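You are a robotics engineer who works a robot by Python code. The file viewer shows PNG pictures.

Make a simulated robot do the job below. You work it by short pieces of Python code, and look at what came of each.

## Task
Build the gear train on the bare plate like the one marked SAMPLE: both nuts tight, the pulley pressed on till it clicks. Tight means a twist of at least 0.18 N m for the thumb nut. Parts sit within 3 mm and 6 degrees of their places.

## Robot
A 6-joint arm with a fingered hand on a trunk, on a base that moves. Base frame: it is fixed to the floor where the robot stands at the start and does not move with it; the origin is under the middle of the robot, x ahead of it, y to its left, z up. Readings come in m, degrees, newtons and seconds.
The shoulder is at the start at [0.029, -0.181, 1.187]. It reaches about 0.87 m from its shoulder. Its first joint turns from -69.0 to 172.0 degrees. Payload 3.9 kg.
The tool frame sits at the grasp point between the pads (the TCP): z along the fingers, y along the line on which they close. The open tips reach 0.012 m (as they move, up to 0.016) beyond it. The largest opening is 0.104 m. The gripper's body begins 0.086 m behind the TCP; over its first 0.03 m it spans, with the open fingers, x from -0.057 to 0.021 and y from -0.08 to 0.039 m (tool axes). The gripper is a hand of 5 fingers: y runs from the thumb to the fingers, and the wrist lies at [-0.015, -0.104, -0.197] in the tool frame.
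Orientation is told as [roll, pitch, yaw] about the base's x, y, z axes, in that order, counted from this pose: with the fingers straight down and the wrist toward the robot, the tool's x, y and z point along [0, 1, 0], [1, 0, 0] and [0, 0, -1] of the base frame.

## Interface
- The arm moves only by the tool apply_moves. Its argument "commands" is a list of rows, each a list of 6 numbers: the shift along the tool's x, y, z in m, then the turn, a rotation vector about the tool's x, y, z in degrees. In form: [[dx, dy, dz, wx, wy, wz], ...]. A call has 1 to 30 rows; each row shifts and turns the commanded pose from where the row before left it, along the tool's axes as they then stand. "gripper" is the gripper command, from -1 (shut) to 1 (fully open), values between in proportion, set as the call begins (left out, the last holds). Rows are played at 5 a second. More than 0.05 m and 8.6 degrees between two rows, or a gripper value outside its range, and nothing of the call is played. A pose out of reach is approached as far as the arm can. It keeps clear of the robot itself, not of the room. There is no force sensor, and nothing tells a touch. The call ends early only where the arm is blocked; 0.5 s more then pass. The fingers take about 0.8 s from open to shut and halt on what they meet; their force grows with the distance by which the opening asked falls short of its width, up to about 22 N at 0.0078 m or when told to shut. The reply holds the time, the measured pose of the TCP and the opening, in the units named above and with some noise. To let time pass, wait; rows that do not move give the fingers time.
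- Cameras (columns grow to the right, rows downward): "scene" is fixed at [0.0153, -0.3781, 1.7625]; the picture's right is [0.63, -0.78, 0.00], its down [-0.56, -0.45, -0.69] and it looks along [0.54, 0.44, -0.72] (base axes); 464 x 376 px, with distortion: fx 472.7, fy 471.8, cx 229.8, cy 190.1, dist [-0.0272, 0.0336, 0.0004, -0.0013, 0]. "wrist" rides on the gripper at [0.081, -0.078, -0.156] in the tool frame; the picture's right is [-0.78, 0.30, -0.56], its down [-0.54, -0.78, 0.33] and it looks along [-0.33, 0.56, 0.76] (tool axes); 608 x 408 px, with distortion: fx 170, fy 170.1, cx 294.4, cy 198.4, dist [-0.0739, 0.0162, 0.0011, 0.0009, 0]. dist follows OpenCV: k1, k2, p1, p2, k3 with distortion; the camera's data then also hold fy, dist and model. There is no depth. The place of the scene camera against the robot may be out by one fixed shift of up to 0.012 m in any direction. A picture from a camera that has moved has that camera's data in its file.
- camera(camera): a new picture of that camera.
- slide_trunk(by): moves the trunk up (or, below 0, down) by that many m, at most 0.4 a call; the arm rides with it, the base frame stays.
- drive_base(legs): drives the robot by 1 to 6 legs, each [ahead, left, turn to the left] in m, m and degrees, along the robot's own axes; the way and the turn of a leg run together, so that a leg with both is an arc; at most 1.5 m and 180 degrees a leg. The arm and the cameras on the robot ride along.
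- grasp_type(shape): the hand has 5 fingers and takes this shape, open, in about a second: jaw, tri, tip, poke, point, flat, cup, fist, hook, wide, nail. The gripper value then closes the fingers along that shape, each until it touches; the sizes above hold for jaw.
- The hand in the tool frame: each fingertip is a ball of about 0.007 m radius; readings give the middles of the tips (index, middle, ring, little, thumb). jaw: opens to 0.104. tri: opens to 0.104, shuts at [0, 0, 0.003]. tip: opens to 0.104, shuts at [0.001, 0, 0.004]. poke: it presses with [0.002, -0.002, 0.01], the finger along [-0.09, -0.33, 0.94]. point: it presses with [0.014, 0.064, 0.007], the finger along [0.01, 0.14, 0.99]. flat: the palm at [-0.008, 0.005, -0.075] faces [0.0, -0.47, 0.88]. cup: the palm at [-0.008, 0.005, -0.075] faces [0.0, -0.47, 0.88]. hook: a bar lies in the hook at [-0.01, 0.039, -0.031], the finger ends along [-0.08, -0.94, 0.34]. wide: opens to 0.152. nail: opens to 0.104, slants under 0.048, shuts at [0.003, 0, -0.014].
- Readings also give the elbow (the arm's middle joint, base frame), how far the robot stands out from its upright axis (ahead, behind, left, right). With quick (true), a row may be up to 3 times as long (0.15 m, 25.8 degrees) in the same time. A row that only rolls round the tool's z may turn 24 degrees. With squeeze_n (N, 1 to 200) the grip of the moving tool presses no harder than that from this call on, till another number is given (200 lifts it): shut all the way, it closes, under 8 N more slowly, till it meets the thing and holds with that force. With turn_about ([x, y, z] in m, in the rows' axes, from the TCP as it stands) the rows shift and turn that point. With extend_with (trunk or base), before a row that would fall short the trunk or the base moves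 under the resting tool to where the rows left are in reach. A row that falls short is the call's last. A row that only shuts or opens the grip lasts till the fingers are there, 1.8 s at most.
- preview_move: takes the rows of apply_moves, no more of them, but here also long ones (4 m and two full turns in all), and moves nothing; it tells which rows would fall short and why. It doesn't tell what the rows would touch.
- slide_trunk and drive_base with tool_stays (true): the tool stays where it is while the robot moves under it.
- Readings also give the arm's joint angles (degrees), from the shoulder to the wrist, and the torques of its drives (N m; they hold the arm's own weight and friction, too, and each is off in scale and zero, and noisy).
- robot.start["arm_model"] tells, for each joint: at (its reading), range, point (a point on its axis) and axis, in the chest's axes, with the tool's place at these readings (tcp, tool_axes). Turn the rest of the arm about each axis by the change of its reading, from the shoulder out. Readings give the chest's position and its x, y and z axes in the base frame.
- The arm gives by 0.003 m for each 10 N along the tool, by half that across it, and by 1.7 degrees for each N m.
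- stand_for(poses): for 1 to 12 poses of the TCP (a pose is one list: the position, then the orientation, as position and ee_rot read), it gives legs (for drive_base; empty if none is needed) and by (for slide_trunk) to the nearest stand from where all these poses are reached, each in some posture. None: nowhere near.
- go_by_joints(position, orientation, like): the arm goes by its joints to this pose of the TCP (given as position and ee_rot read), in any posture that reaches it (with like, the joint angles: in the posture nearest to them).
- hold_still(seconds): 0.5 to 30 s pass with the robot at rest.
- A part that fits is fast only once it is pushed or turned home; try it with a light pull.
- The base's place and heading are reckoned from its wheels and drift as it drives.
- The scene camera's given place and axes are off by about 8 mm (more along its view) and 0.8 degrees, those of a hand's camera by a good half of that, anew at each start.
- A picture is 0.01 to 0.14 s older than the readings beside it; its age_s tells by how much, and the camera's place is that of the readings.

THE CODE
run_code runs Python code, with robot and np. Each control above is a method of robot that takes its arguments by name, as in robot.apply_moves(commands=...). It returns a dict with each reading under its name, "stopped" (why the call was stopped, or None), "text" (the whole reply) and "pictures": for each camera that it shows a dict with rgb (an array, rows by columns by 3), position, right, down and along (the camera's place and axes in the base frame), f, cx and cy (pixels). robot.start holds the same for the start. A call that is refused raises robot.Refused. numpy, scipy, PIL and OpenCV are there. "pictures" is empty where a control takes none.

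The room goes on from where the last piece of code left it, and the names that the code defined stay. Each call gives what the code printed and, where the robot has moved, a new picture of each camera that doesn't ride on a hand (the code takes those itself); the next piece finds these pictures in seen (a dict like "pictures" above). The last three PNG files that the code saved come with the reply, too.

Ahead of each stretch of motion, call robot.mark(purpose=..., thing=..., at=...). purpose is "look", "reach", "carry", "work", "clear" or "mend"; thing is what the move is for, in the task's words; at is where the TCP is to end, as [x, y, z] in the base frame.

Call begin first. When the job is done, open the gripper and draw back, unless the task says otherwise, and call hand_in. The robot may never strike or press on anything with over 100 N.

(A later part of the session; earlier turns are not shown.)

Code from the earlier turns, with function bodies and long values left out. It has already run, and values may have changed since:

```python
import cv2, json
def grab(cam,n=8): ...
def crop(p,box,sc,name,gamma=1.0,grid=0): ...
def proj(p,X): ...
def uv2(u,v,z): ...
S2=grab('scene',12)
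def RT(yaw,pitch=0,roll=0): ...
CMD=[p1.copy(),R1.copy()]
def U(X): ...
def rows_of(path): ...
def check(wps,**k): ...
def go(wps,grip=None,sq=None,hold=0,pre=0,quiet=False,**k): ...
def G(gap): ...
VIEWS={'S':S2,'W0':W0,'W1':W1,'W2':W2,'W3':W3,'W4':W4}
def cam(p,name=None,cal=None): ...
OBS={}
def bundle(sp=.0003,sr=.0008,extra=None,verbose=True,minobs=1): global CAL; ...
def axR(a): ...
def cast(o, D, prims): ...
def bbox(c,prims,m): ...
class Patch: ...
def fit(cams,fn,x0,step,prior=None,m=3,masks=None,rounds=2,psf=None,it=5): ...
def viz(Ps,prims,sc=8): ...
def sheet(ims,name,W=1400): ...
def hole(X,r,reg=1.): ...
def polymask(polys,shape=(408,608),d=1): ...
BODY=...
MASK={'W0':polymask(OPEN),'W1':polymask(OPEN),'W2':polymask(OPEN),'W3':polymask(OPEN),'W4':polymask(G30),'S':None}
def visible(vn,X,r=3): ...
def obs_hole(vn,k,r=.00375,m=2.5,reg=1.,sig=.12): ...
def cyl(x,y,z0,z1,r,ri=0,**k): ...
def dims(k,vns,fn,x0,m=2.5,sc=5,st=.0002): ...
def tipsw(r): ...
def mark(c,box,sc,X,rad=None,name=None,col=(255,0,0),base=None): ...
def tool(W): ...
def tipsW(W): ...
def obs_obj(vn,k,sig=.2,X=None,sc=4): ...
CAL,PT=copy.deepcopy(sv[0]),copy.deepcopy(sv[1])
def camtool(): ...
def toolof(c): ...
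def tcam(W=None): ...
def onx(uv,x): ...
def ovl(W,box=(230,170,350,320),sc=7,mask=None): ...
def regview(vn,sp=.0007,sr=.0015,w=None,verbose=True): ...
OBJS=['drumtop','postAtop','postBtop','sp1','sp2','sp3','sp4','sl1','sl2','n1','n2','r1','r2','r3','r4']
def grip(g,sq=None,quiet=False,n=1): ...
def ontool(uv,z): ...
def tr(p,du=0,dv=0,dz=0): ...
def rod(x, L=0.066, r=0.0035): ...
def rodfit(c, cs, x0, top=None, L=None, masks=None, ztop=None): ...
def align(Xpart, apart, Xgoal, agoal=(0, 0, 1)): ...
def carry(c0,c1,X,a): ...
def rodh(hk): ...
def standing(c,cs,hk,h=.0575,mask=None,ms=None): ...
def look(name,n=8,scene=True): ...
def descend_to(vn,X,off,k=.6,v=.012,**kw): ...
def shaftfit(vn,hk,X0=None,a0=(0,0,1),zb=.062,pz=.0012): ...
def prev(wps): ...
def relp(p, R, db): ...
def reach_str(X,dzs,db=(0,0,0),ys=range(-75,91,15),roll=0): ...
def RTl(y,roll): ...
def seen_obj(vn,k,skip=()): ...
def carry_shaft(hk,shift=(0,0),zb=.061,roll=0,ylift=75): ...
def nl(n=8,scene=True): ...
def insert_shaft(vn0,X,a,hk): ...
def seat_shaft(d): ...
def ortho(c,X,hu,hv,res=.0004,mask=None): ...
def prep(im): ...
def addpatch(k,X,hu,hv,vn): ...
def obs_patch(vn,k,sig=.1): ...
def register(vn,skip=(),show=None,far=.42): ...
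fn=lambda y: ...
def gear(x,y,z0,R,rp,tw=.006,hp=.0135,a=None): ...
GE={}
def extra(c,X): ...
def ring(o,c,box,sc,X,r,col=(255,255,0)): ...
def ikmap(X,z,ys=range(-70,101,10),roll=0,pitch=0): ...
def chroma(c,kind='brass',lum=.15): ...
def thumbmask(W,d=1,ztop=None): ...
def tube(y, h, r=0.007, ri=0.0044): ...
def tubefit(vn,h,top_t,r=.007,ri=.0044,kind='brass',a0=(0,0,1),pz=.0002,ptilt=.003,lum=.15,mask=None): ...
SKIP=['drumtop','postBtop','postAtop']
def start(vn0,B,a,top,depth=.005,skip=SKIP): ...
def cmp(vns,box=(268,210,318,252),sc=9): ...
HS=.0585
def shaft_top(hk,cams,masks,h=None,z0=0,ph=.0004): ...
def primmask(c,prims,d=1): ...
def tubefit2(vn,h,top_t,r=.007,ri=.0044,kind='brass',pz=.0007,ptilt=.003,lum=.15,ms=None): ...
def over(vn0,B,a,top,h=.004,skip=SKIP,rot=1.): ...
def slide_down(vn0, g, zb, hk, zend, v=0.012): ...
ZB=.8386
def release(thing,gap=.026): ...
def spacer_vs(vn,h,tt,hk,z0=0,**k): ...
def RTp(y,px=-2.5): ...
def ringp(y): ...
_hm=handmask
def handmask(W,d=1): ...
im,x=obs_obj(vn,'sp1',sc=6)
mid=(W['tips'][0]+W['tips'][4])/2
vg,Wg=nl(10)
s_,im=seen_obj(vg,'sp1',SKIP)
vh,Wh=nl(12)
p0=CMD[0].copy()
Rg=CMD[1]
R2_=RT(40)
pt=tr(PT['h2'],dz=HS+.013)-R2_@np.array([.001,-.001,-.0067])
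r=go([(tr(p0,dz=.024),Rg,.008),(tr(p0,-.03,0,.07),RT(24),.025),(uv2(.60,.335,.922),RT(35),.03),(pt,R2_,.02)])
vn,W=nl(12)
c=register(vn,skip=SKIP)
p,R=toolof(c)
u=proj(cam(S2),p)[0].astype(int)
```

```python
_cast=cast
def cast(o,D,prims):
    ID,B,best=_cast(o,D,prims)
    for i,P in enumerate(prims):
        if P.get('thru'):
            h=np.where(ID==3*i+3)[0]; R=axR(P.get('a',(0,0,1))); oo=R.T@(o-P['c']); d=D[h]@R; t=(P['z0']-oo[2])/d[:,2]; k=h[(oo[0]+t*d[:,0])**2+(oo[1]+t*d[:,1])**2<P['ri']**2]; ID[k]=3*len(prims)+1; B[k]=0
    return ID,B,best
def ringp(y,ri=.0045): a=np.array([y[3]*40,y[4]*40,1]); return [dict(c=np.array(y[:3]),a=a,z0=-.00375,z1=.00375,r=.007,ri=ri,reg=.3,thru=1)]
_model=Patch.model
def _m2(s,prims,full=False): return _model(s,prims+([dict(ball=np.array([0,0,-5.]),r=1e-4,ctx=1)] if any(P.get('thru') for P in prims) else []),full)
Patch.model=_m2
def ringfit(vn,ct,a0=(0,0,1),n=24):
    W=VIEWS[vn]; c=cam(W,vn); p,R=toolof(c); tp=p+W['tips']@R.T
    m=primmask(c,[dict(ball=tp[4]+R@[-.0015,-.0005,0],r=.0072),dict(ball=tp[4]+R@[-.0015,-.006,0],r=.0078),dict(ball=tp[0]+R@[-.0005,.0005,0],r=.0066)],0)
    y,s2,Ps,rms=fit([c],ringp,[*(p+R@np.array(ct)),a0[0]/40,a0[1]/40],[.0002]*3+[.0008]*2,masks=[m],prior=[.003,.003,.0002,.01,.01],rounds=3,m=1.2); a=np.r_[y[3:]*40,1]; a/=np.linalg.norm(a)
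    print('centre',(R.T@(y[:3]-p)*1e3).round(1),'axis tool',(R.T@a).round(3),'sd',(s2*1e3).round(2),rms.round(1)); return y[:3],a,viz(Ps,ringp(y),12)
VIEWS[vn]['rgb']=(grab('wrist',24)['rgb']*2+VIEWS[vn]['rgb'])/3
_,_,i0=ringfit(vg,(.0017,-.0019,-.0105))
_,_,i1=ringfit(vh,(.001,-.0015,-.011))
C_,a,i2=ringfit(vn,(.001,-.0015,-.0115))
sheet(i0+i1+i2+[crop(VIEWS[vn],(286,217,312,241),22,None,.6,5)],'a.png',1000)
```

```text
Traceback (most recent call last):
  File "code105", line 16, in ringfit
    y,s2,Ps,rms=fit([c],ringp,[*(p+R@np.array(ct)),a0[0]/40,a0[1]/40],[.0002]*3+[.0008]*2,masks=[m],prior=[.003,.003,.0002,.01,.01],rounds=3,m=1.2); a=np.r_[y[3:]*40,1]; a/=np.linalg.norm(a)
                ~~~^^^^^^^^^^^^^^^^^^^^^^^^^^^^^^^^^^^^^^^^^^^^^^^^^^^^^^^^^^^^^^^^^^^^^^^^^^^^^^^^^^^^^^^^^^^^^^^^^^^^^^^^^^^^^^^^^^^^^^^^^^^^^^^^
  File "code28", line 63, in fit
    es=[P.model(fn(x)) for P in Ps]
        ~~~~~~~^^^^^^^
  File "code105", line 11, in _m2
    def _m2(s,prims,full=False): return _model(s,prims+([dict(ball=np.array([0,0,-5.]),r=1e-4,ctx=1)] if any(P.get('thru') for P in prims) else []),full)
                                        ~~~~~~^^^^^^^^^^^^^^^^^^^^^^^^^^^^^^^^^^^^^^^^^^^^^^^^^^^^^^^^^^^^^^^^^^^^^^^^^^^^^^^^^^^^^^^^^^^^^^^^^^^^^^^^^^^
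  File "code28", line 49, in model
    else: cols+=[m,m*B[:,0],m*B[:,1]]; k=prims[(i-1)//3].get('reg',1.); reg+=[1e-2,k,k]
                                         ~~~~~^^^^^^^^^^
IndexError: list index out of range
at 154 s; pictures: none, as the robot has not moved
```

```python
def cast(o,D,prims):
    ID,B,best=_cast(o,D,prims)
    for i,P in enumerate(prims):
        if P.get('thru'):
            h=np.where(ID==3*i+3)[0]; R=axR(P.get('a',(0,0,1))); oo=R.T@(o-P['c']); d=D[h]@R; t=(P['z0']-oo[2])/d[:,2]; k=h[(oo[0]+t*d[:,0])**2+(oo[1]+t*d[:,1])**2<P['ri']**2]; ID[k]=3*(len(prims)-1)+1; B[k]=0
    return ID,B,best
Patch.model=_model
def ringp(y,ri=.0045): a=np.array([y[3]*40,y[4]*40,1]); return [dict(c=np.array(y[:3]),a=a,z0=-.00375,z1=.00375,r=.007,ri=ri,reg=.3,thru=1),dict(ball=np.array([0,0,-5.]),r=1e-4,ctx=1)]
_,_,i0=ringfit(vg,(.0017,-.0019,-.0105))
_,_,i1=ringfit(vh,(.001,-.0015,-.011))
C_,a,i2=ringfit(vn,(.001,-.0015,-.0115))
sheet(i0+i1+i2+[crop(VIEWS[vn],(286,217,312,241),22,None,.6,5)],'a.png',1000)
```

```text
centre [  1.8  -2.2 -10.5] axis tool [ 0.005  0.082 -0.997] sd [0.2  0.2  0.19 0.97 0.88] [3.9]
centre [  0.8  -1.8 -11. ] axis tool [ 0.068  0.023 -0.997] sd [0.23 0.24 0.19 1.41 1.37] [6.3]
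centre [  1.2  -2.1 -11.5] axis tool [ 0.061  0.103 -0.993] sd [0.2  0.2  0.19 1.27 1.11] [7.4]
at 154 s; pictures: a.png
```

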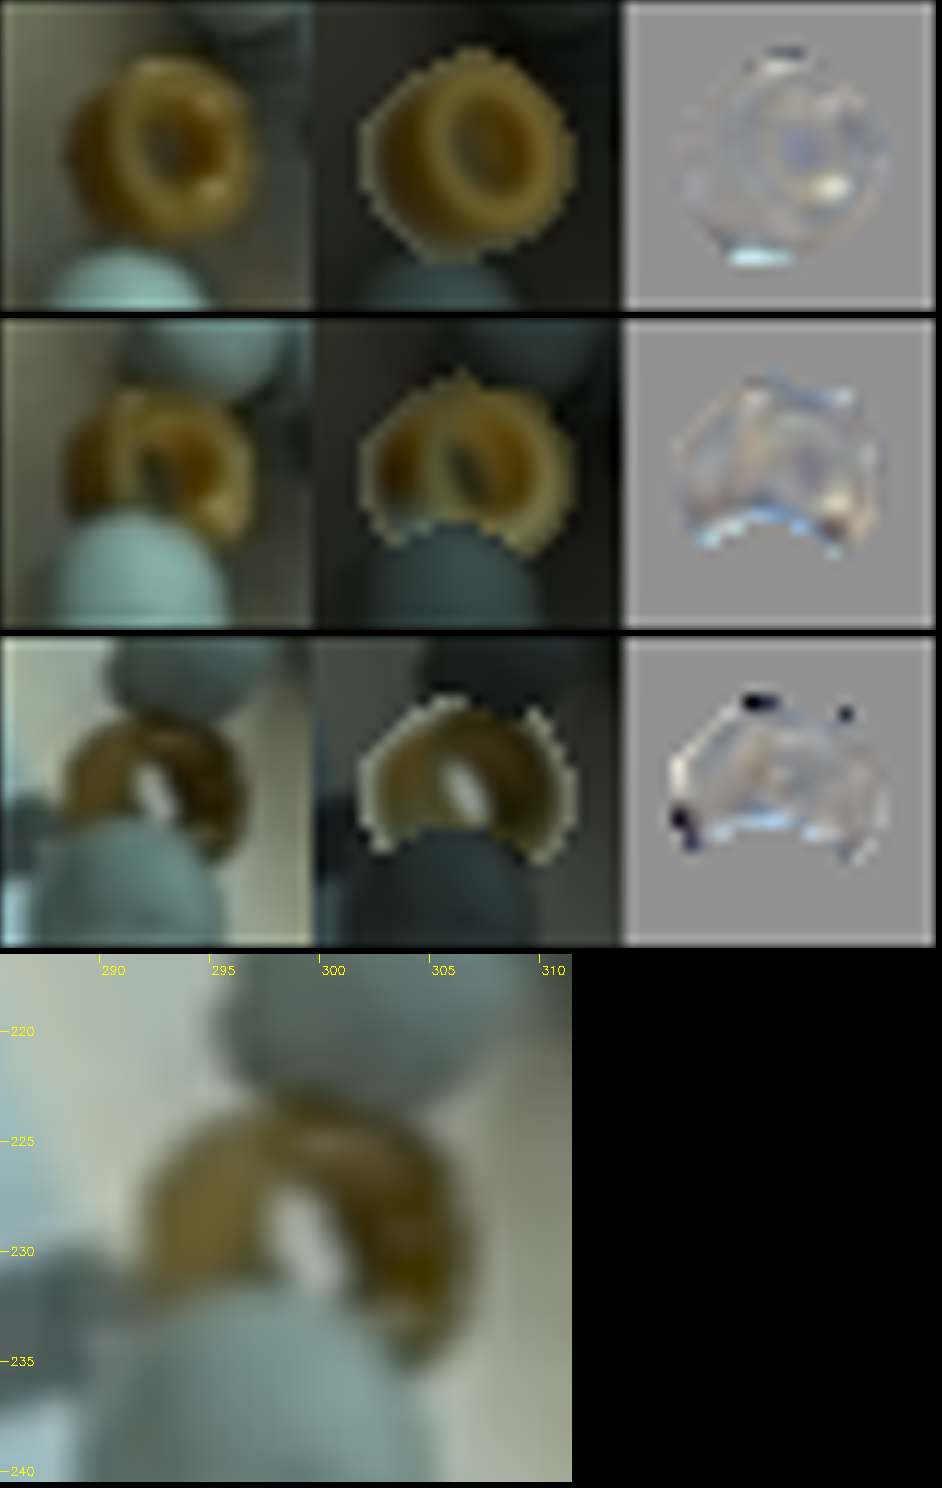

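```python
W=VIEWS[vn]; c=cam(W,vn); cs=cam(W['S']); ms=np.zeros((376,464),bool); ms[:209]=True; ms[:216,:229]=True
top,im2=shaft_top('h2',[c,cs],[MASK[vn]|primmask(c,ringp([*C_,0,0])[:1],1),ms]); B=C_-np.array([0,0,.00375]); a=np.array([0,0,1.]); print(U(B-top)*1e3)
p,R=toolof(c); ct=R.T@(C_-p)
v0=vn; v1,B1,a1=over(v0,B,a,top,h=.003); C1,_,ims=ringfit(v1,ct); B1f=C1-[0,0,.00375]; print(U(B1f-top)*1e3)
if np.linalg.norm(B1f-B1)<.0012:
    v2,B2,a2=start(v1,B1f,a1,top,depth=.006); C2,_,im3=ringfit(v2,ct); sheet(im2+cmp([v0,v1,v2],(278,208,322,250)),'a.png')
else: sheet(cmp([v0,v1],(278,208,322,250))+ims,'a.png')
```

```text
h2 foot [-0.6  0. ] top [-0.4  0.1 58.4] sd [0.15 0.11 0.21 0.16 0.29] rms [4.4 6. ]
[-0.312  -0.0235 14.0416]
t 155.1 uvz [0.5391 0.3211 0.904 ] rpy [0.2, 0.1, 17.6] err mm [ 0.1 -1.8 -1.6] deg [ 0.09  0.21 -0.2 ] gap 0.0103 q [-5.1, 40.5, 0.0, 110.6, 55.7, -66.6, -24.4] 
W61 tips [[4.1, 10.9, -14.1], [-8.0, -3.5, -53.8], [2.5, -13.6, -15.7]]
W61 n 6 rms 0.13 [] true tool [0.5394 0.3225 0.9051] vs cam [ 0.2  0.1 -0. ] vs reading [0.2 1.4 1.1] vs cmd [ 0.3 -0.5 -0.5]
pred vs top [ 1.01 -0.46  2.25] [ 0.001 -0.001  1.   ]
centre [  1.3  -2.  -11.5] axis tool [ 0.072  0.094 -0.993] sd [0.17 0.19 0.19 1.11 1.06] [7.9]
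[ 1.0474 -0.3582  2.2862]
t 156.2 uvz [0.5385 0.3231 0.8979] rpy [0.2, 0.0, 17.6] err mm [ 0.5 -0.1  0.5] deg [ 0.15  0.13 -0.2 ] gap 0.0103 q [-5.2, 39.5, 0.0, 109.9, 55.2, -66.3, -25.2] 
W62 tips [[4.1, 10.9, -14.1], [-8.0, -3.5, -53.8], [2.5, -13.6, -15.7]]
W62 n 7 rms 0.45 [('b5', [-1.6, 0.0])] true tool [0.5386 0.3234 0.8982] vs cam [-0.4 -0.1 -0.7] vs reading [0.  0.3 0.3] vs cmd [0.5 0.1 0.8]
pred vs top [ 0.25  0.61 -4.64] [0.0015 0.0007 1.    ]
centre [  1.4  -1.3 -11.5] axis tool [-0.046  0.22  -0.974] sd [0.28 0.27 0.2  1.51 1.27] [9.5]
at 156 s; pictures: scene, a.png
```

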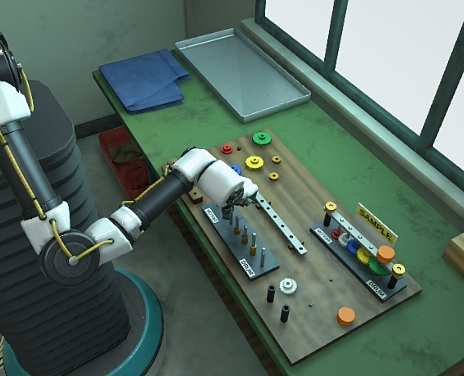

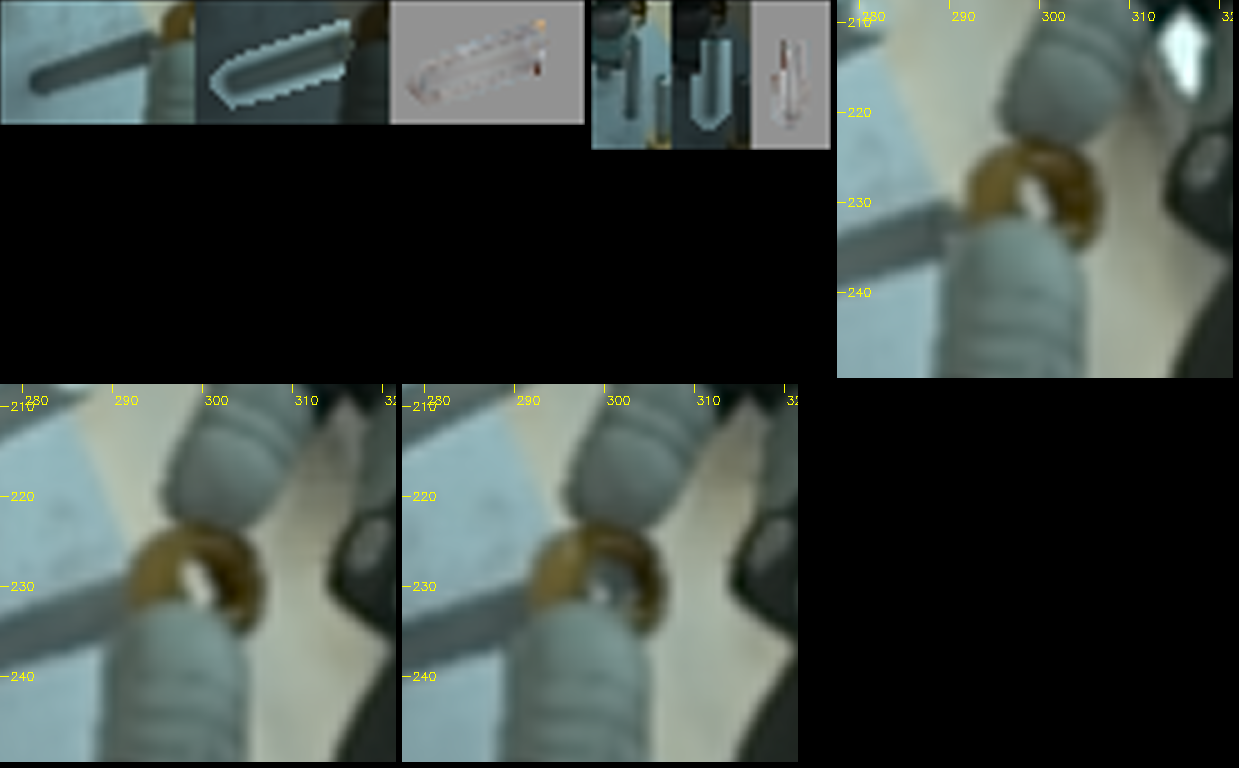

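```python
Rn=RTl(40,5); Cc=(B2+[0,0,.00375]); ctool=CMD[1].T@(Cc-CMD[0]); g1=np.r_[PT['h2'][:2],Cc[2]-.008]; 
r=go([(g1-RTl(40,3)@ctool,RTl(40,3),.005),(tr(g1,dz=-.028)-Rn@ctool,Rn,.01)])
vn,W=nl(4)
robot.mark(purpose='clear',thing='shortest spacer',at=np.r_[CMD[0][:2],.93].tolist())
r=grip(G(.026)); vk,Wk=nl(4)
sheet([ovl(W,(255,190,345,270),7),ovl(Wk,(255,190,345,270),7)],'a.png')
```

```text
t 157.8 uvz [0.5382 0.3241 0.8609] rpy [5.1, 0.1, 17.6] err mm [ 0.7  0.7 -0.4] deg [ 0.01  0.14 -0.2 ] gap 0.0103 q [-2.6, 36.5, 0.0, 101.4, 59.4, -66.6, -31.2] 
W63 tips [[4.1, 10.9, -14.1], [-8.0, -3.5, -53.8], [2.5, -13.6, -15.7]]
t 159.1 uvz [0.5378 0.3244 0.8606] rpy [5.1, 0.1, 17.6] err mm [ 0.3  1.  -0.7] deg [ 0.01  0.14 -0.2 ] gap 0.0257 q [-2.7, 36.4, 0.0, 101.4, 59.3, -66.5, -31.2] 
W64 tips [[3.1, 19.9, -14.3], [-7.5, -3.2, -47.8], [3.0, -20.7, -14.8]]
at 159 s; pictures: scene, a.png
```

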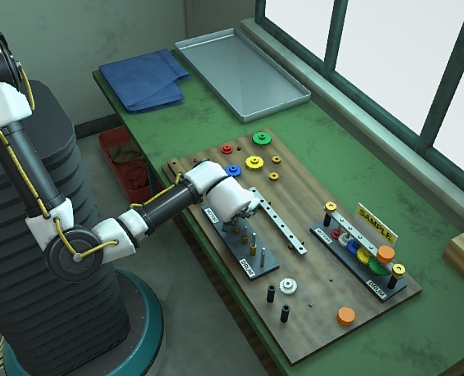

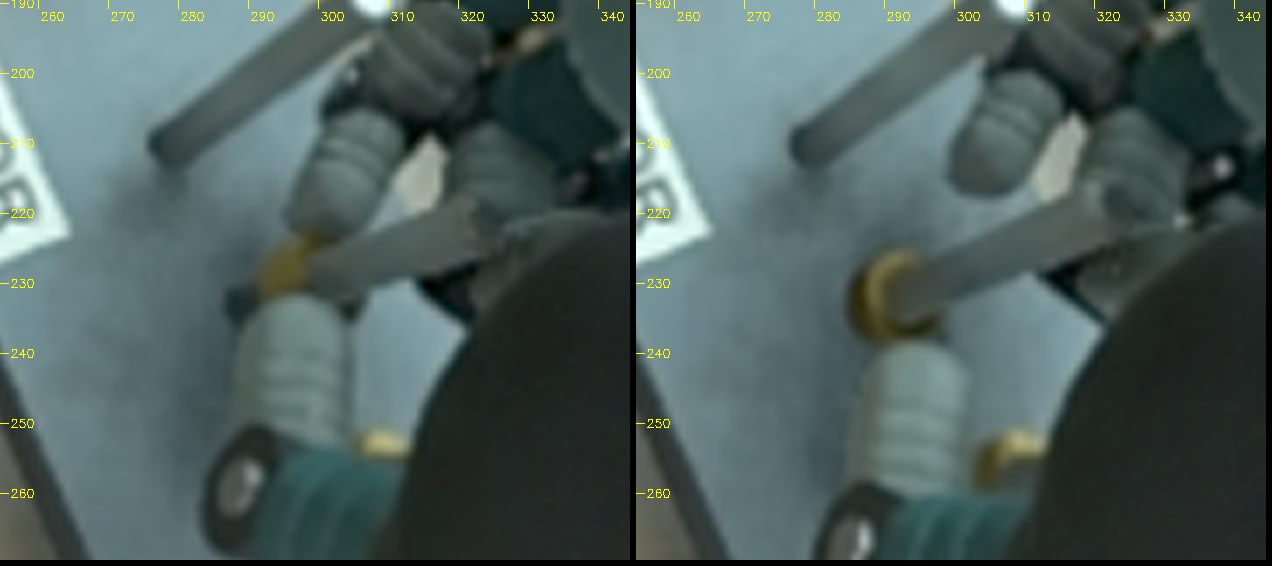

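```python
PT['red']=np.r_[GE['red'][:2],ZB+.0155]
robot.mark(purpose='reach',thing='red gear',at=np.r_[PT['red'][:2],.832].tolist())
r=go([(np.r_[CMD[0][:2],.918],CMD[1],.02),(uv2(.575,.35,.925),RT(42),.03)],quiet=True)
r=go([(uv2(.645,.52,.905),RT(48)),(np.r_[PT['red'][:2],.862],RT(50),.02)],grip=G(.044))
vn,W=nl(12); print(r['fingertips']); c=register(vn,skip=SKIP)
o=ovl(W,(230,170,360,300),7,MASK[vn]); ring(o,c,(230,170,360,300),7,PT['red'],.0105); sheet([o],'a.png')
```

```text
t 164.2 uvz [0.6684 0.5786 0.8628] rpy [-0.1, -0.1, 27.6] err mm [1.3 1.1 0.8] deg [ 0.01 -0.14 -0.2 ] gap 0.0436 q [25.8, -8.8, 0.0, 75.2, 17.5, -74.1, -44.9] 
W65 tips [[1.4, 28.6, -13.1], [-7.6, -3.6, -47.6], [1.7, -30.2, -14.9]]
[[0.0014, 0.0286, -0.0131], [-0.0076, -0.0036, -0.0476], [-0.025, -0.0072, -0.0551], [-0.0371, -0.0082, -0.0612], [0.0017, -0.0302, -0.0149]]
at 164 s; pictures: scene, a.png
```

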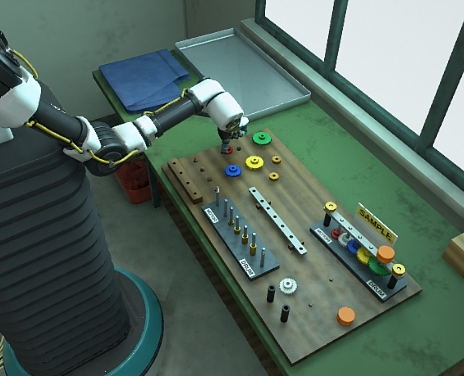

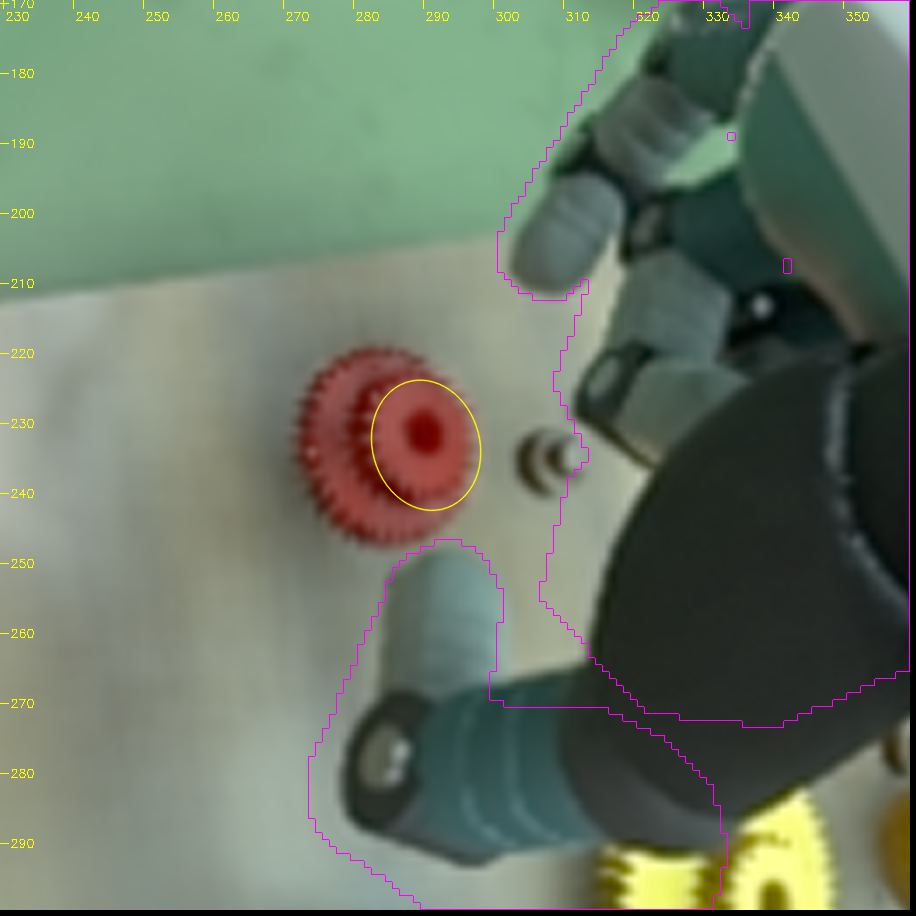

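```python
x,ims=dims('red',[vn],lambda x:gear(x[0],x[1],ZB,x[2],x[3],x[4],x[5]),[*PT['red'][:2],.0165,.0105,.007,.0155],sc=7)
def gfit(vn,X0,R_,rp=.0103,tw=.007,hp=.0155,tilt=False,a0=(0,0,1),mask=None,kind=None,pz=.0001,ptilt=.003,m=2):
    c=cam(VIEWS[vn],vn); fn=lambda y:gear(y[0],y[1],y[2],R_,rp,tw,hp,a=(y[3]*40,y[4]*40,1)); pt=ptilt if tilt else 1e-6
    y,s2,Ps,rms=fit([chroma(c,kind,.3) if kind else c],fn,[*X0,a0[0]/40,a0[1]/40],[.0002]*3+[.0003]*2,masks=[MASK[vn] if mask is None else mask],prior=[.004,.004,pz,pt,pt],rounds=3,m=m); a=np.r_[y[3:]*40,1]; a/=np.linalg.norm(a); p,R=toolof(c)
    print('gear base in tool',(R.T@(y[:3]-p)*1e3).round(1),'uv',U(y[:3]),'axis',U(a),'sd',(s2*1e3).round(2),rms.round(1)); return y[:3],a,viz(Ps,fn(y),6)
Xg,_,im=gfit(vn,[*x[:2],ZB],.0165); mid=(W['tips'][0]+W['tips'][4])/2
r=descend_to(vn,np.r_[Xg[:2],ZB+.0062],mid+[.0005,0,0],k=.3,v=.01)
vg,Wg=nl(10); p,R=toolof(cam(Wg,vg)); Xg2,_,im2=gfit(vg,Xg,.0165); print(Wg['tq'],W['tq'])
sheet(ims+im2+[ovl(Wg,(265,190,335,280),7)],'a.png')
```

```text
red ['W65'] uv [0.6651 0.5794] [16.1  9.7  9.6 18.5] +- [0.32 0.15 0.13 0.14 0.58 0.53] rms [6.]
gear base in tool [ 0.7  0.6 24.6] uv [0.6668 0.5795 0.8386] axis [ 0. -0.  1.] sd [0.13 0.11 0.1  0.   0.  ] [6.3]
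t 165.5 uvz [0.6698 0.5769 0.8317] rpy [0.0, -0.1, 27.6] err mm [ 0.8 -1.6  1.3] deg [ 0.08 -0.06 -0.2 ] gap 0.0436 q [26.3, -8.2, 0.0, 68.9, 18.9, -68.6, -47.0] 
W66 tips [[1.0, 29.1, -14.0], [-7.6, -3.6, -47.6], [1.7, -30.2, -14.9]]
gear base in tool [ 1.1  0.2 -6. ] uv [0.6692 0.578  0.8386] axis [0. 0. 1.] sd [0.16 0.12 0.1  0.   0.  ] [5.8]
[10.62, -1.4, 1.68, 6.43, -0.37, 0.52, -0.02] [10.95, -2.21, 1.75, 6.74, -0.4, 0.52, 0.06]
at 166 s; pictures: scene, a.png
```

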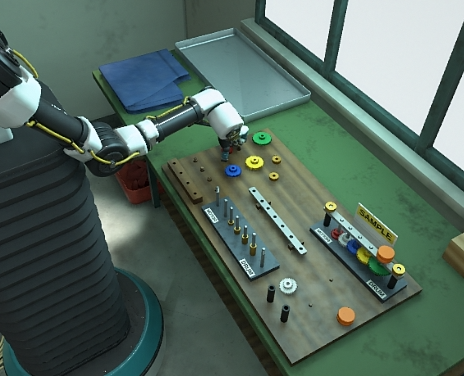

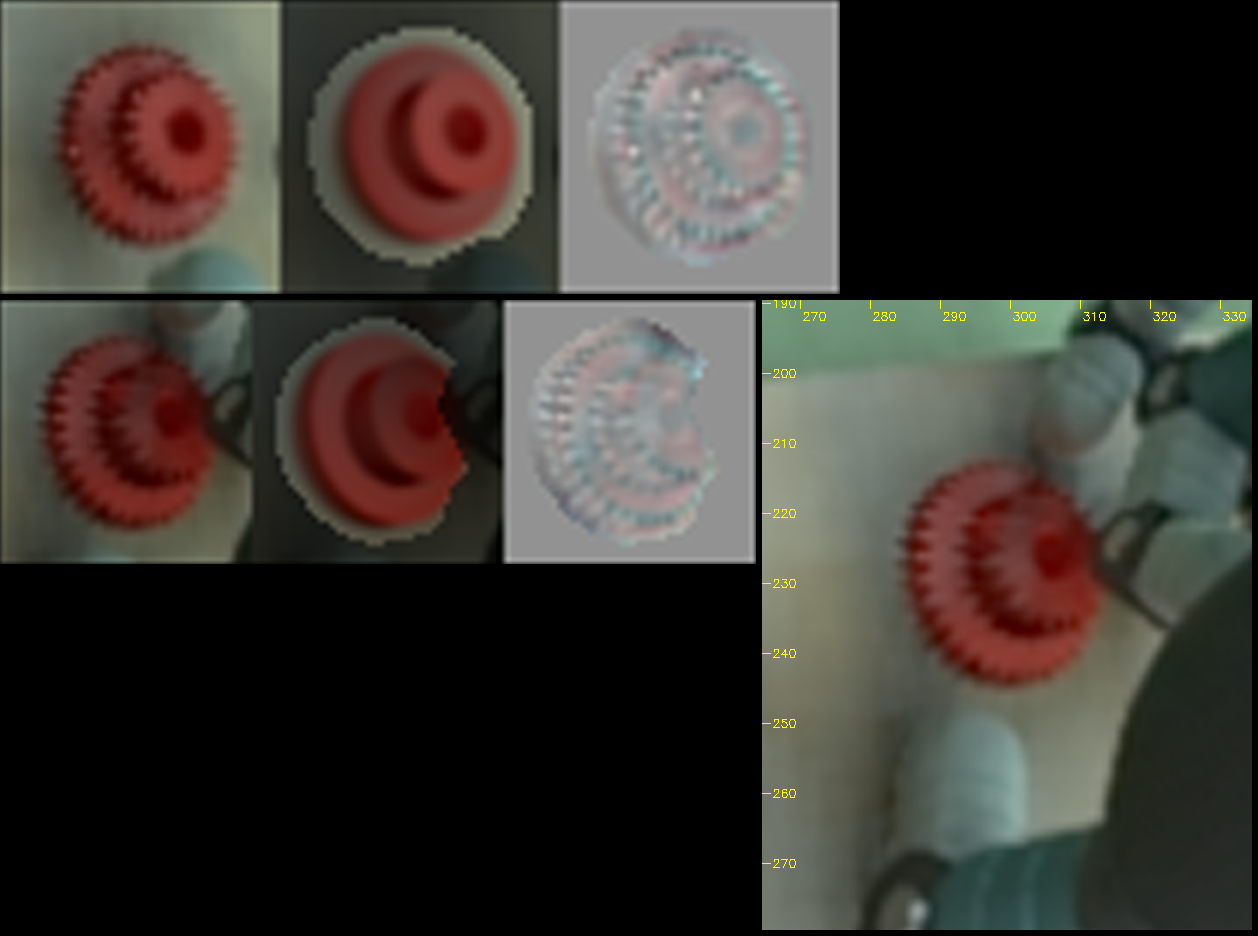

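```python
r=go([(CMD[0]+CMD[1]@np.array([-.0007,.0005,.0012]),CMD[1])],quiet=True)
r=grip(-1,5); vh,Wh=nl(8,False)
p0=CMD[0].copy(); Rg=CMD[1]; R2_=RT(35)
ok=.028<r['finger_gap']<.037
if ok:
    robot.mark(purpose='carry',thing='red gear',at=tr(PT['h1'],dz=.01).tolist())
    pt=tr(PT['h1'],dz=HS+.02)-R2_@np.array([.002,0,-.0067])
    r=go([(tr(p0,dz=.024),Rg,.008),(tr(p0,-.01,-.02,.07),RT(48),.025),(uv2(.60,.42,.927),RT(40),.03),(pt,R2_,.02)])
    vn,W=nl(12); c=register(vn,skip=SKIP); p,R=toolof(c); u=proj(cam(S2),p)[0].astype(int)
    sheet([ovl(Wh,(270,195,335,270),8),ovl(W,(255,195,335,270),8),crop(W['S'],(u[0]-18,u[1]-16,u[0]+18,u[1]+24),14,None,.7,10)],'a.png')
else: sheet([ovl(Wh,(270,195,335,270),8)],'a.png')
```

```text
t 167.0 uvz [0.6703 0.5781 0.8309] rpy [-0.1, -0.1, 27.6] err mm [ 0.5 -0.3  1.7] deg [ 0.01 -0.14 -0.2 ] gap 0.0317 q [26.4, -8.1, 0.0, 68.6, 18.9, -68.4, -47.1] 
W67 tips [[1.8, 21.4, -13.6], [-7.6, -3.6, -47.6], [2.7, -24.5, -15.8]]
t 171.3 uvz [0.5369 0.3483 0.9236] rpy [0.2, -0.3, 12.8] err mm [-0.9 -1.3 -0.4] deg [ 0.34 -0.13  0.  ] gap 0.0254 q [-5.6, 36.6, 0.0, 117.0, 47.7, -70.0, -15.3] 
W68 tips [[2.6, 15.7, -14.1], [-8.3, -2.0, -57.6], [2.1, -25.4, -15.1]]
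W68 n 6 rms 0.46 [('b5', [-1.5, 0.1])] true tool [0.5369 0.3487 0.9243] vs cam [0.6 1.3 0.7] vs reading [-0.1  0.5  0.7] vs cmd [-1.  -0.9  0.3]
at 171 s; pictures: scene, a.png
```

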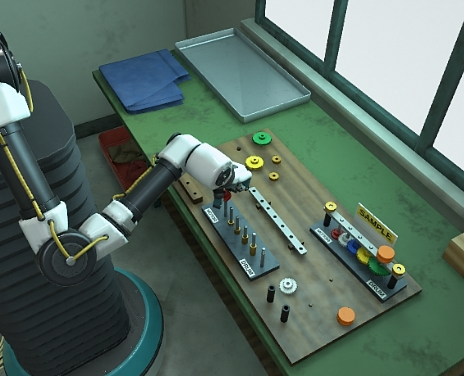

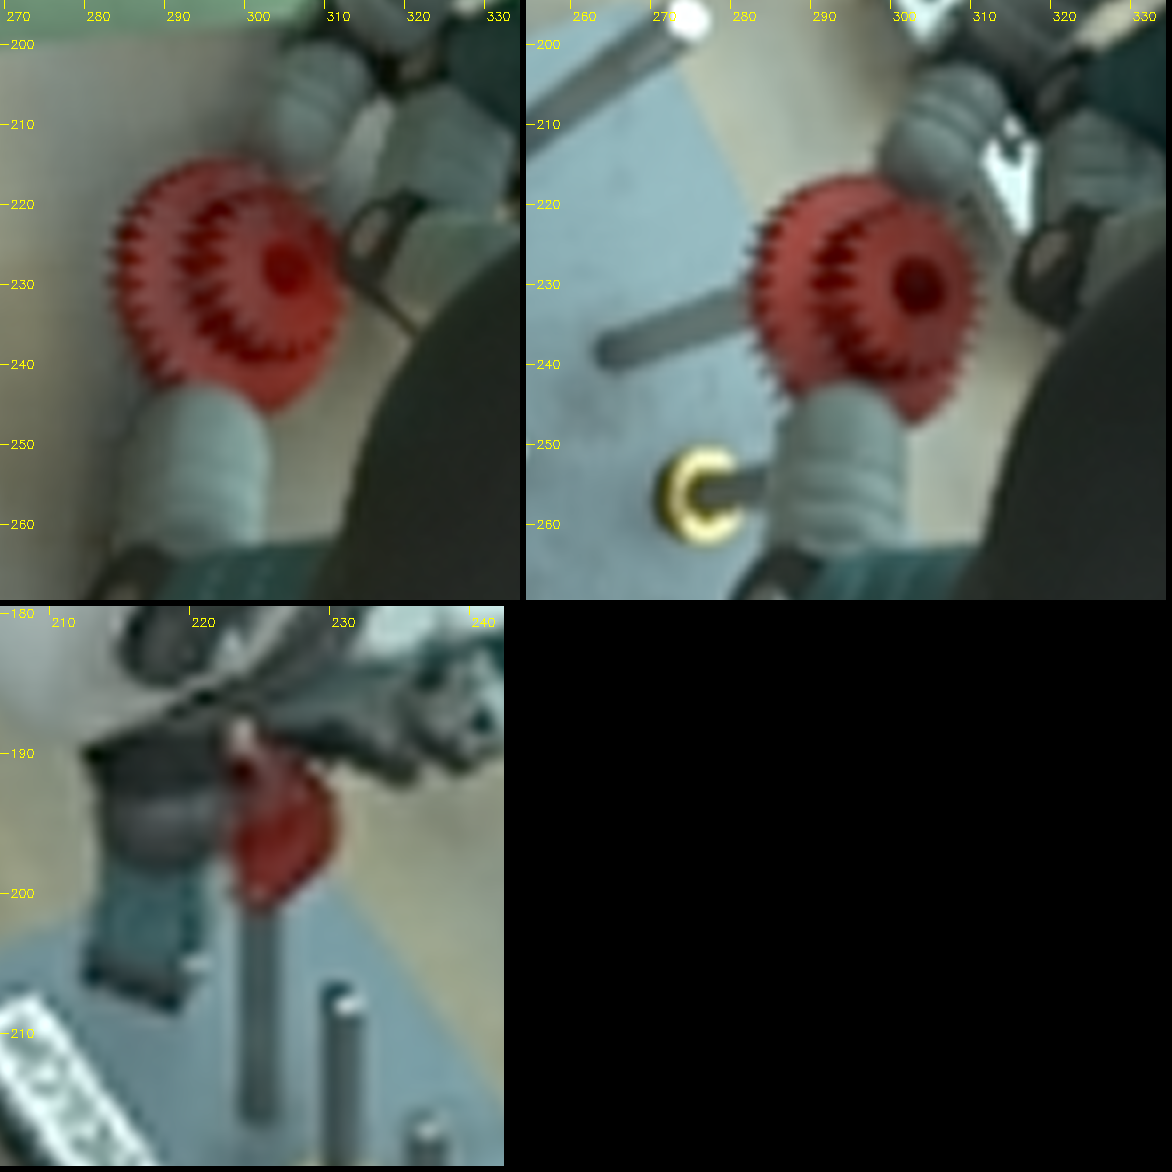

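```python
OBS.pop((vn,'b5'),None); c=regview(vn); p,R=toolof(c); cs=cam(W['S']); tp=p+W['tips']@R.T
def nailmask(c,p,R,tips):
    tp=p+tips@R.T; return primmask(c,[dict(ball=tp[4]+R@[-.0012,-.0005,0],r=.0074),dict(ball=tp[4]+R@[-.0012,-.007,0],r=.008),dict(ball=tp[4]+R@[-.0012,-.014,0],r=.008),dict(ball=tp[0]+R@[-.0005,.0005,0],r=.007),dict(ball=tp[0]+R@[-.0005,.007,-.004],r=.007)],0)|polymask([BODY,[(313,226),(320,218),(340,215),(340,238),(320,237)]],d=0)
def gfit2(vn,X0,R_,mw,ms=None,rp=.0100,tw=.0075,hp=.016,a0=(0,0,1),pz=.002,ptilt=.005,lum=.35,ri=.0042):
    W=VIEWS[vn]; c=cam(W,vn); cams=[chroma(c,'c',lum)]+([chroma(cam(W['S']),'c',lum)] if ms is not None else []); fn=lambda y:gear(y[0],y[1],y[2],R_,rp,tw,hp,a=(y[3]*40,y[4]*40,1))
    y,s2,Ps,rms=fit(cams,fn,[*X0,a0[0]/40,a0[1]/40],[.0002]*3+[.0003]*2,masks=[mw,ms],prior=[.004,.004,pz,ptilt,ptilt],rounds=3,m=2); a=np.r_[y[3:]*40,1]; a/=np.linalg.norm(a); p,R=toolof(c)
    print('gear base in tool',(R.T@(y[:3]-p)*1e3).round(1),'axis',U(a),'in tool',(R.T@a).round(3),'sd',(s2*1e3).round(2),rms.round(1)); return y[:3],a,viz(Ps,fn(y),6)
# reference: the same model on the gear while it lay flat
for v_ in(vg,vh):
    c_=cam(VIEWS[v_],v_); p_,R_=toolof(c_); _,_,i0=gfit2(v_,p_+R_@[.001,0,-.0065],.0162,nailmask(c_,p_,R_,VIEWS[v_]['tips']),pz=.0003)
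ms=polymask([[(205,180),(245,180),(245,191),(227,190),(223,192),(222.5,210),(205,210)]],(376,464),0)
B,a,ims=gfit2(vn,p+R@[.002,-.004,-.0067],.0162,nailmask(c,p,R,W['tips']),ms)
ms2=np.zeros((376,464),bool); ms2[:203]=True; ms2[:210,:222]=True; pr=gear(*B,.017,.011,a=a)
top,im2=shaft_top('h1',[c,cs],[MASK[vn]|primmask(c,pr,1),ms2]); print(U(B-top)*1e3)
top_b,im3=shaft_top('h1',[cam(VIEWS['W60'],'W60'),cs],[MASK['W60'],ms2])
sheet(i0+ims+im2+im3,'a.png')
```

```text
W68 n 5 rms 0.14 [] true tool [0.5368 0.3488 0.9245] vs cam [0.5 1.3 0.8] vs reading [-0.2  0.5  0.9] vs cmd [-1.1 -0.8  0.4]
gear base in tool [ 2.5 -2.  -6.6] axis [0.0832 0.0819 0.9932] in tool [-0.008  0.116 -0.993] sd [0.28 0.15 0.27 0.37 0.34] [3.9]
gear base in tool [ 2.5 -4.1 -6.4] axis [0.103  0.0713 0.9921] in tool [-0.032  0.122 -0.992] sd [0.26 0.14 0.25 0.38 0.33] [3.6]
gear base in tool [ 2.5 -5.4 -4.8] axis [ 0.0339 -0.0434  0.9985] in tool [-0.051  0.006 -0.999] sd [0.46 0.29 0.51 0.56 0.46] [6.2 6.6]
h1 foot [-0.5 -0.3] top [ 0.6 -0.  58.5] sd [0.15 0.13 0.24 0.21 0.4 ] rms [3.9 5.8]
[-6.3979 -3.5233 18.5775]
h1 foot [-0.6 -0.4] top [ 0.5 -0.4 58.6] sd [0.17 0.11 0.25 0.14 0.37] rms [6.1 5.7]
at 171 s; pictures: a.png
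```

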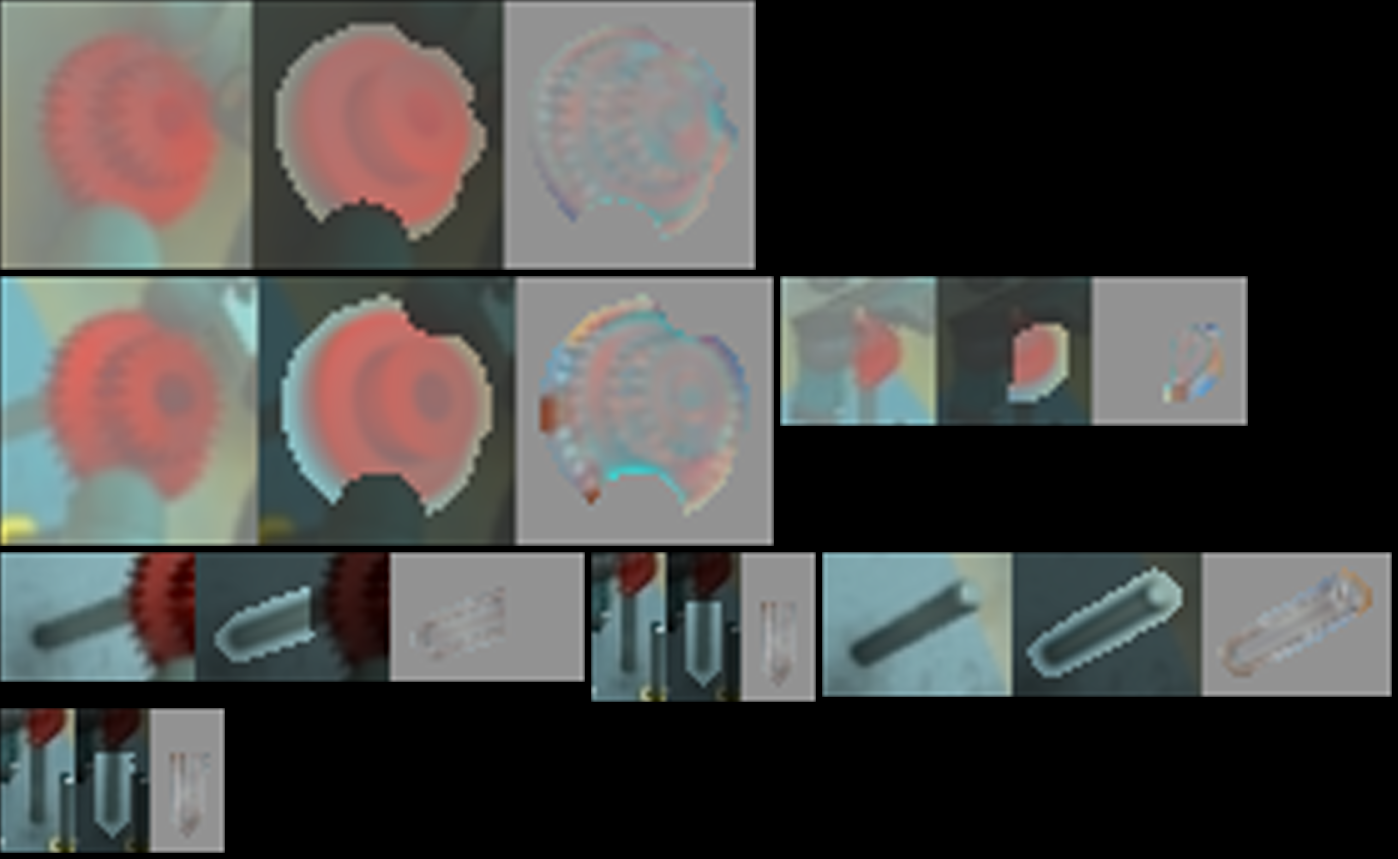

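```python
def toothr(th,N,ph,add=.001,ded=.00125):
    f=np.abs(((th*N/(2*np.pi)-ph)%1)-.5)*2   # 1 at tooth middle
    return N*.0005+np.clip((f-.5)*.0043,-ded,add)
_cast2=cast
def cast(o,D,prims):
    if not any('N' in P for P in prims): return _cast2(o,D,prims)
    ID,B,best=_cast2(o,D,[P if 'N' not in P else dict(ball=np.array([0,0,-5.]),r=1e-4) for P in prims])
    for i,P in enumerate(prims):
        if 'N' not in P: continue
        R=axR(P.get('a',(0,0,1))); oo=R.T@(o-P['c']); d=D@R; rp=P['N']*.0005; act=np.arange(len(D))
        t1=(P['z1']-oo[2])/d[:,2]; t0=(P['z0']-oo[2])/d[:,2]; tm=np.clip(-(oo[0]*d[:,0]+oo[1]*d[:,1])/(d[:,0]**2+d[:,1]**2),t1,t0)
        act=np.where((oo[0]+tm*d[:,0])**2+(oo[1]+tm*d[:,1])**2<(rp+.001)**2)[0]; az=np.arctan2(oo[1],oo[0])
        for j,f in enumerate(np.linspace(0,1,9)):
            t=t1[act]+(t0[act]-t1[act])*f; x=oo[0]+t*d[act,0]; y=oo[1]+t*d[act,1]; rr=np.hypot(x,y); th=np.arctan2(y,x); ins=rr<toothr(th,P['N'],P['ph']); h=ins&(t<best[act]); k=act[h]; best[k]=t[h]
            if j==0:
                inner=rr[h]<P.get('ri',0); ID[k]=np.where(inner,3*i+3,3*i+1); B[k]=np.c_[x[h],y[h]]/np.where(inner,.004,rp)[:,None]
            else:
                ID[k]=3*i+2; B[k]=np.c_[np.sin(th[h]-az),(rr[h]-rp)/.001]
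            act=act[~ins]
    return ID,B,best
GD={'tw':.0075,'hp':.016,'ri':.0043}
def tgear(c,a,N,ph,ph2,tw=None,hp=None,Np=20):
    tw=tw or GD['tw']; hp=hp or GD['hp']; c=np.array(c)
    return [dict(c=c,a=a,z0=0,z1=tw,r=N*.0005+.001,N=N,ph=ph,reg=.5),dict(c=c,a=a,z0=tw,z1=hp,r=Np*.0005+.001,ri=GD['ri'],**({'N':Np,'ph':ph2} if Np==20 else {}))]
def phase_search(c,X,a,N,mask,Np=20):
    P=Patch(c,tgear(X,a,N,0,0,Np=Np),2,mask); ph=[0,0]
    for j in(0,1):
        es=[]
        for f in np.arange(0,1,.125): q=list(ph); q[j]=f; es.append((P.model(tgear(X,a,N,*q,Np=Np))**2).mean())
        ph[j]=np.argmin(es)*.125
    return ph,es
c65=cam(VIEWS['W65'],'W65'); X=Xg
for N in(30,31,32,33,34):
    P=Patch(c65,tgear(X,(0,0,1),N,0,0),2,MASK['W65']); print(N,np.round([np.sqrt((P.model(tgear(X,(0,0,1),N,f,0))**2).mean()) for f in np.arange(0,1,.25)],2))
ph,_=phase_search(c65,X,(0,0,1),32,MASK['W65']); fn=lambda y:tgear([y[0],y[1],ZB],(0,0,1),32,y[2]*1000,y[3]*1000,y[4],y[5])
y,s2,Ps,rms=fit([c65],fn,[*X[:2],ph[0]/1000,ph[1]/1000,.0075,.016],[.00015,.00015,.00005,.00005,.0002,.0002],masks=[MASK['W65']],prior=.003,rounds=3,m=2); print(y*1e3,s2*1e3,rms); ims=viz(Ps,fn(y),9)
p_,R_=toolof(cam(Wg,vg)); m_=nailmask(cam(Wg,vg),p_,R_,Wg['tips'])
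y2,s2,Ps,rms=fit([cam(Wg,vg)],fn,[*Xg2[:2],*y[2:]],[.00015,.00015,.00005,.00005,.0002,.0002],masks=[m_],prior=.003,rounds=3,m=2); print(y2*1e3,s2*1e3,rms); sheet(ims+viz(Ps,fn(y2),9),'a.png')
```

```text
30 [7.68 7.66 7.64 7.67]
31 [7.35 7.23 7.25 7.36]
32 [7.57 7.38 7.12 7.34]
33 [7.56 7.49 7.57 7.64]
34 [7.72 7.72 7.73 7.75]
[836.825  284.3512   0.5755   0.2707   5.6382  14.8303] [0.1771 0.092  0.0601 0.0521 0.3554 0.298 ] [5.0818]
[837.8754 282.2117   0.5226   0.3834   5.7575  15.4787] [0.1826 0.1068 0.0566 0.0687 0.3484 0.3179] [5.6423]
at 171 s; pictures: a.png
```

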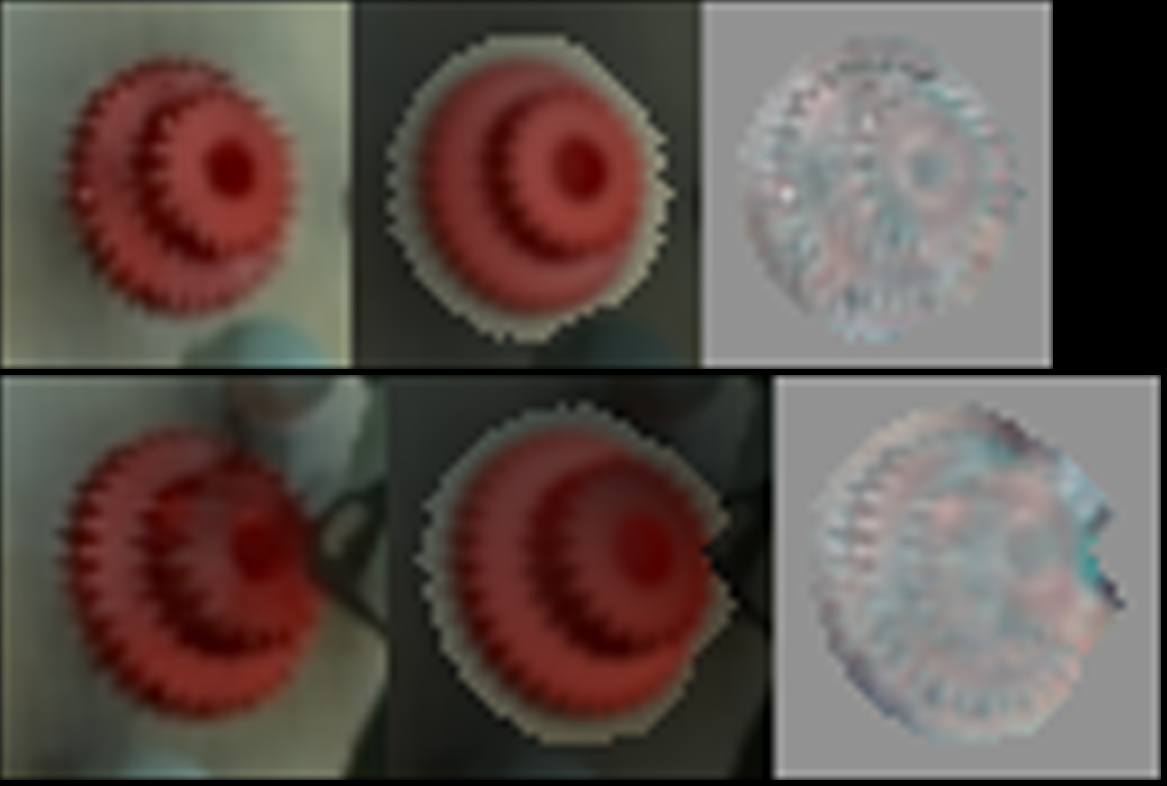

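```python
GD.update(tw=.006,hp=.015)
def gfit3(vn,X0,N,mw,ms=None,a0=(0,0,1),pz=.002,ptilt=.005,Np=20,lum=None,psf=None,sc=7):
    W=VIEWS[vn]; c=cam(W,vn); cams=[c]+([cam(W['S'])] if ms is not None else [])
    if lum: cams=[chroma(x,'c',lum) for x in cams]
    f0=lambda y:gear(y[0],y[1],y[2],N*.0005,Np*.0005,.006,.015,a=(y[3]*40,y[4]*40,1))
    y,_,_,_=fit(cams,f0,[*X0,a0[0]/40,a0[1]/40],[.0002]*3+[.0003]*2,masks=[mw,ms],prior=[.004,.004,pz,ptilt,ptilt],rounds=2,m=2)
    ph,_=phase_search(c,y[:3],(y[3]*40,y[4]*40,1),N,mw,Np); fn=lambda y:tgear(y[:3],(y[3]*40,y[4]*40,1),N,y[5]*1000,y[6]*1000,Np=Np); y[2]=(y[2]+X0[2])/2 if pz>.0005 else X0[2]
    y,s2,Ps,rms=fit(cams,fn,[*y,ph[0]/1000,ph[1]/1000],[.00015]*3+[.0003]*2+[.00005]*2,masks=[mw,ms],prior=[.004,.004,pz,ptilt,ptilt,.001,.001],rounds=2,m=2,psf=psf); a=np.r_[y[3:5]*40,1]; a/=np.linalg.norm(a); p,R=toolof(c)
    print('gear base in tool',(R.T@(y[:3]-p)*1e3).round(1),'axis',U(a),'in tool',(R.T@a).round(3),'sd',(s2*1e3).round(2)[:5],rms.round(1)); return y[:3],a,viz(Ps,fn(y),sc)
for v_,X_ in(('W65',Xg),(vg,Xg2),(vh,None)):
    c_=cam(VIEWS[v_],v_); p_,R_=toolof(c_); X_=p_+R_@[.001,-.002,-.0068] if X_ is None else X_
    _,_,i0=gfit3(v_,X_,32,nailmask(c_,p_,R_,VIEWS[v_]['tips']),pz=.0002,lum=.6)
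B,a,ims=gfit3(vn,p+R@[.002,-.004,-.005],32,nailmask(c,p,R,W['tips']),ms,lum=.6); print(U(B-top)*1e3)
sheet(i0+ims,'a.png')
```

```text
gear base in tool [ 0.3  0.8 24.6] axis [ 0.0077 -0.0082  0.9999] in tool [-0.011 -0.001 -1.   ] sd [0.17 0.11 0.16 0.32 0.23] [4.1]
gear base in tool [ 1.  -0.3 -5.9] axis [0.0199 0.0368 0.9991] in tool [ 0.011  0.041 -0.999] sd [0.22 0.12 0.17 0.36 0.3 ] [4.8]
gear base in tool [ 1.7 -3.4 -6.8] axis [0.0247 0.0597 0.9979] in tool [ 0.02   0.062 -0.998] sd [0.21 0.15 0.17 0.32 0.32] [4.5]
gear base in tool [ 2.5 -5.9 -7. ] axis [-0.0162  0.001   0.9999] in tool [ 0.014 -0.009 -1.   ] sd [0.25 0.19 0.31 0.43 0.38] [7.5 8.6]
[-6.7655 -3.7874 20.7109]
at 171 s; pictures: a.png
```

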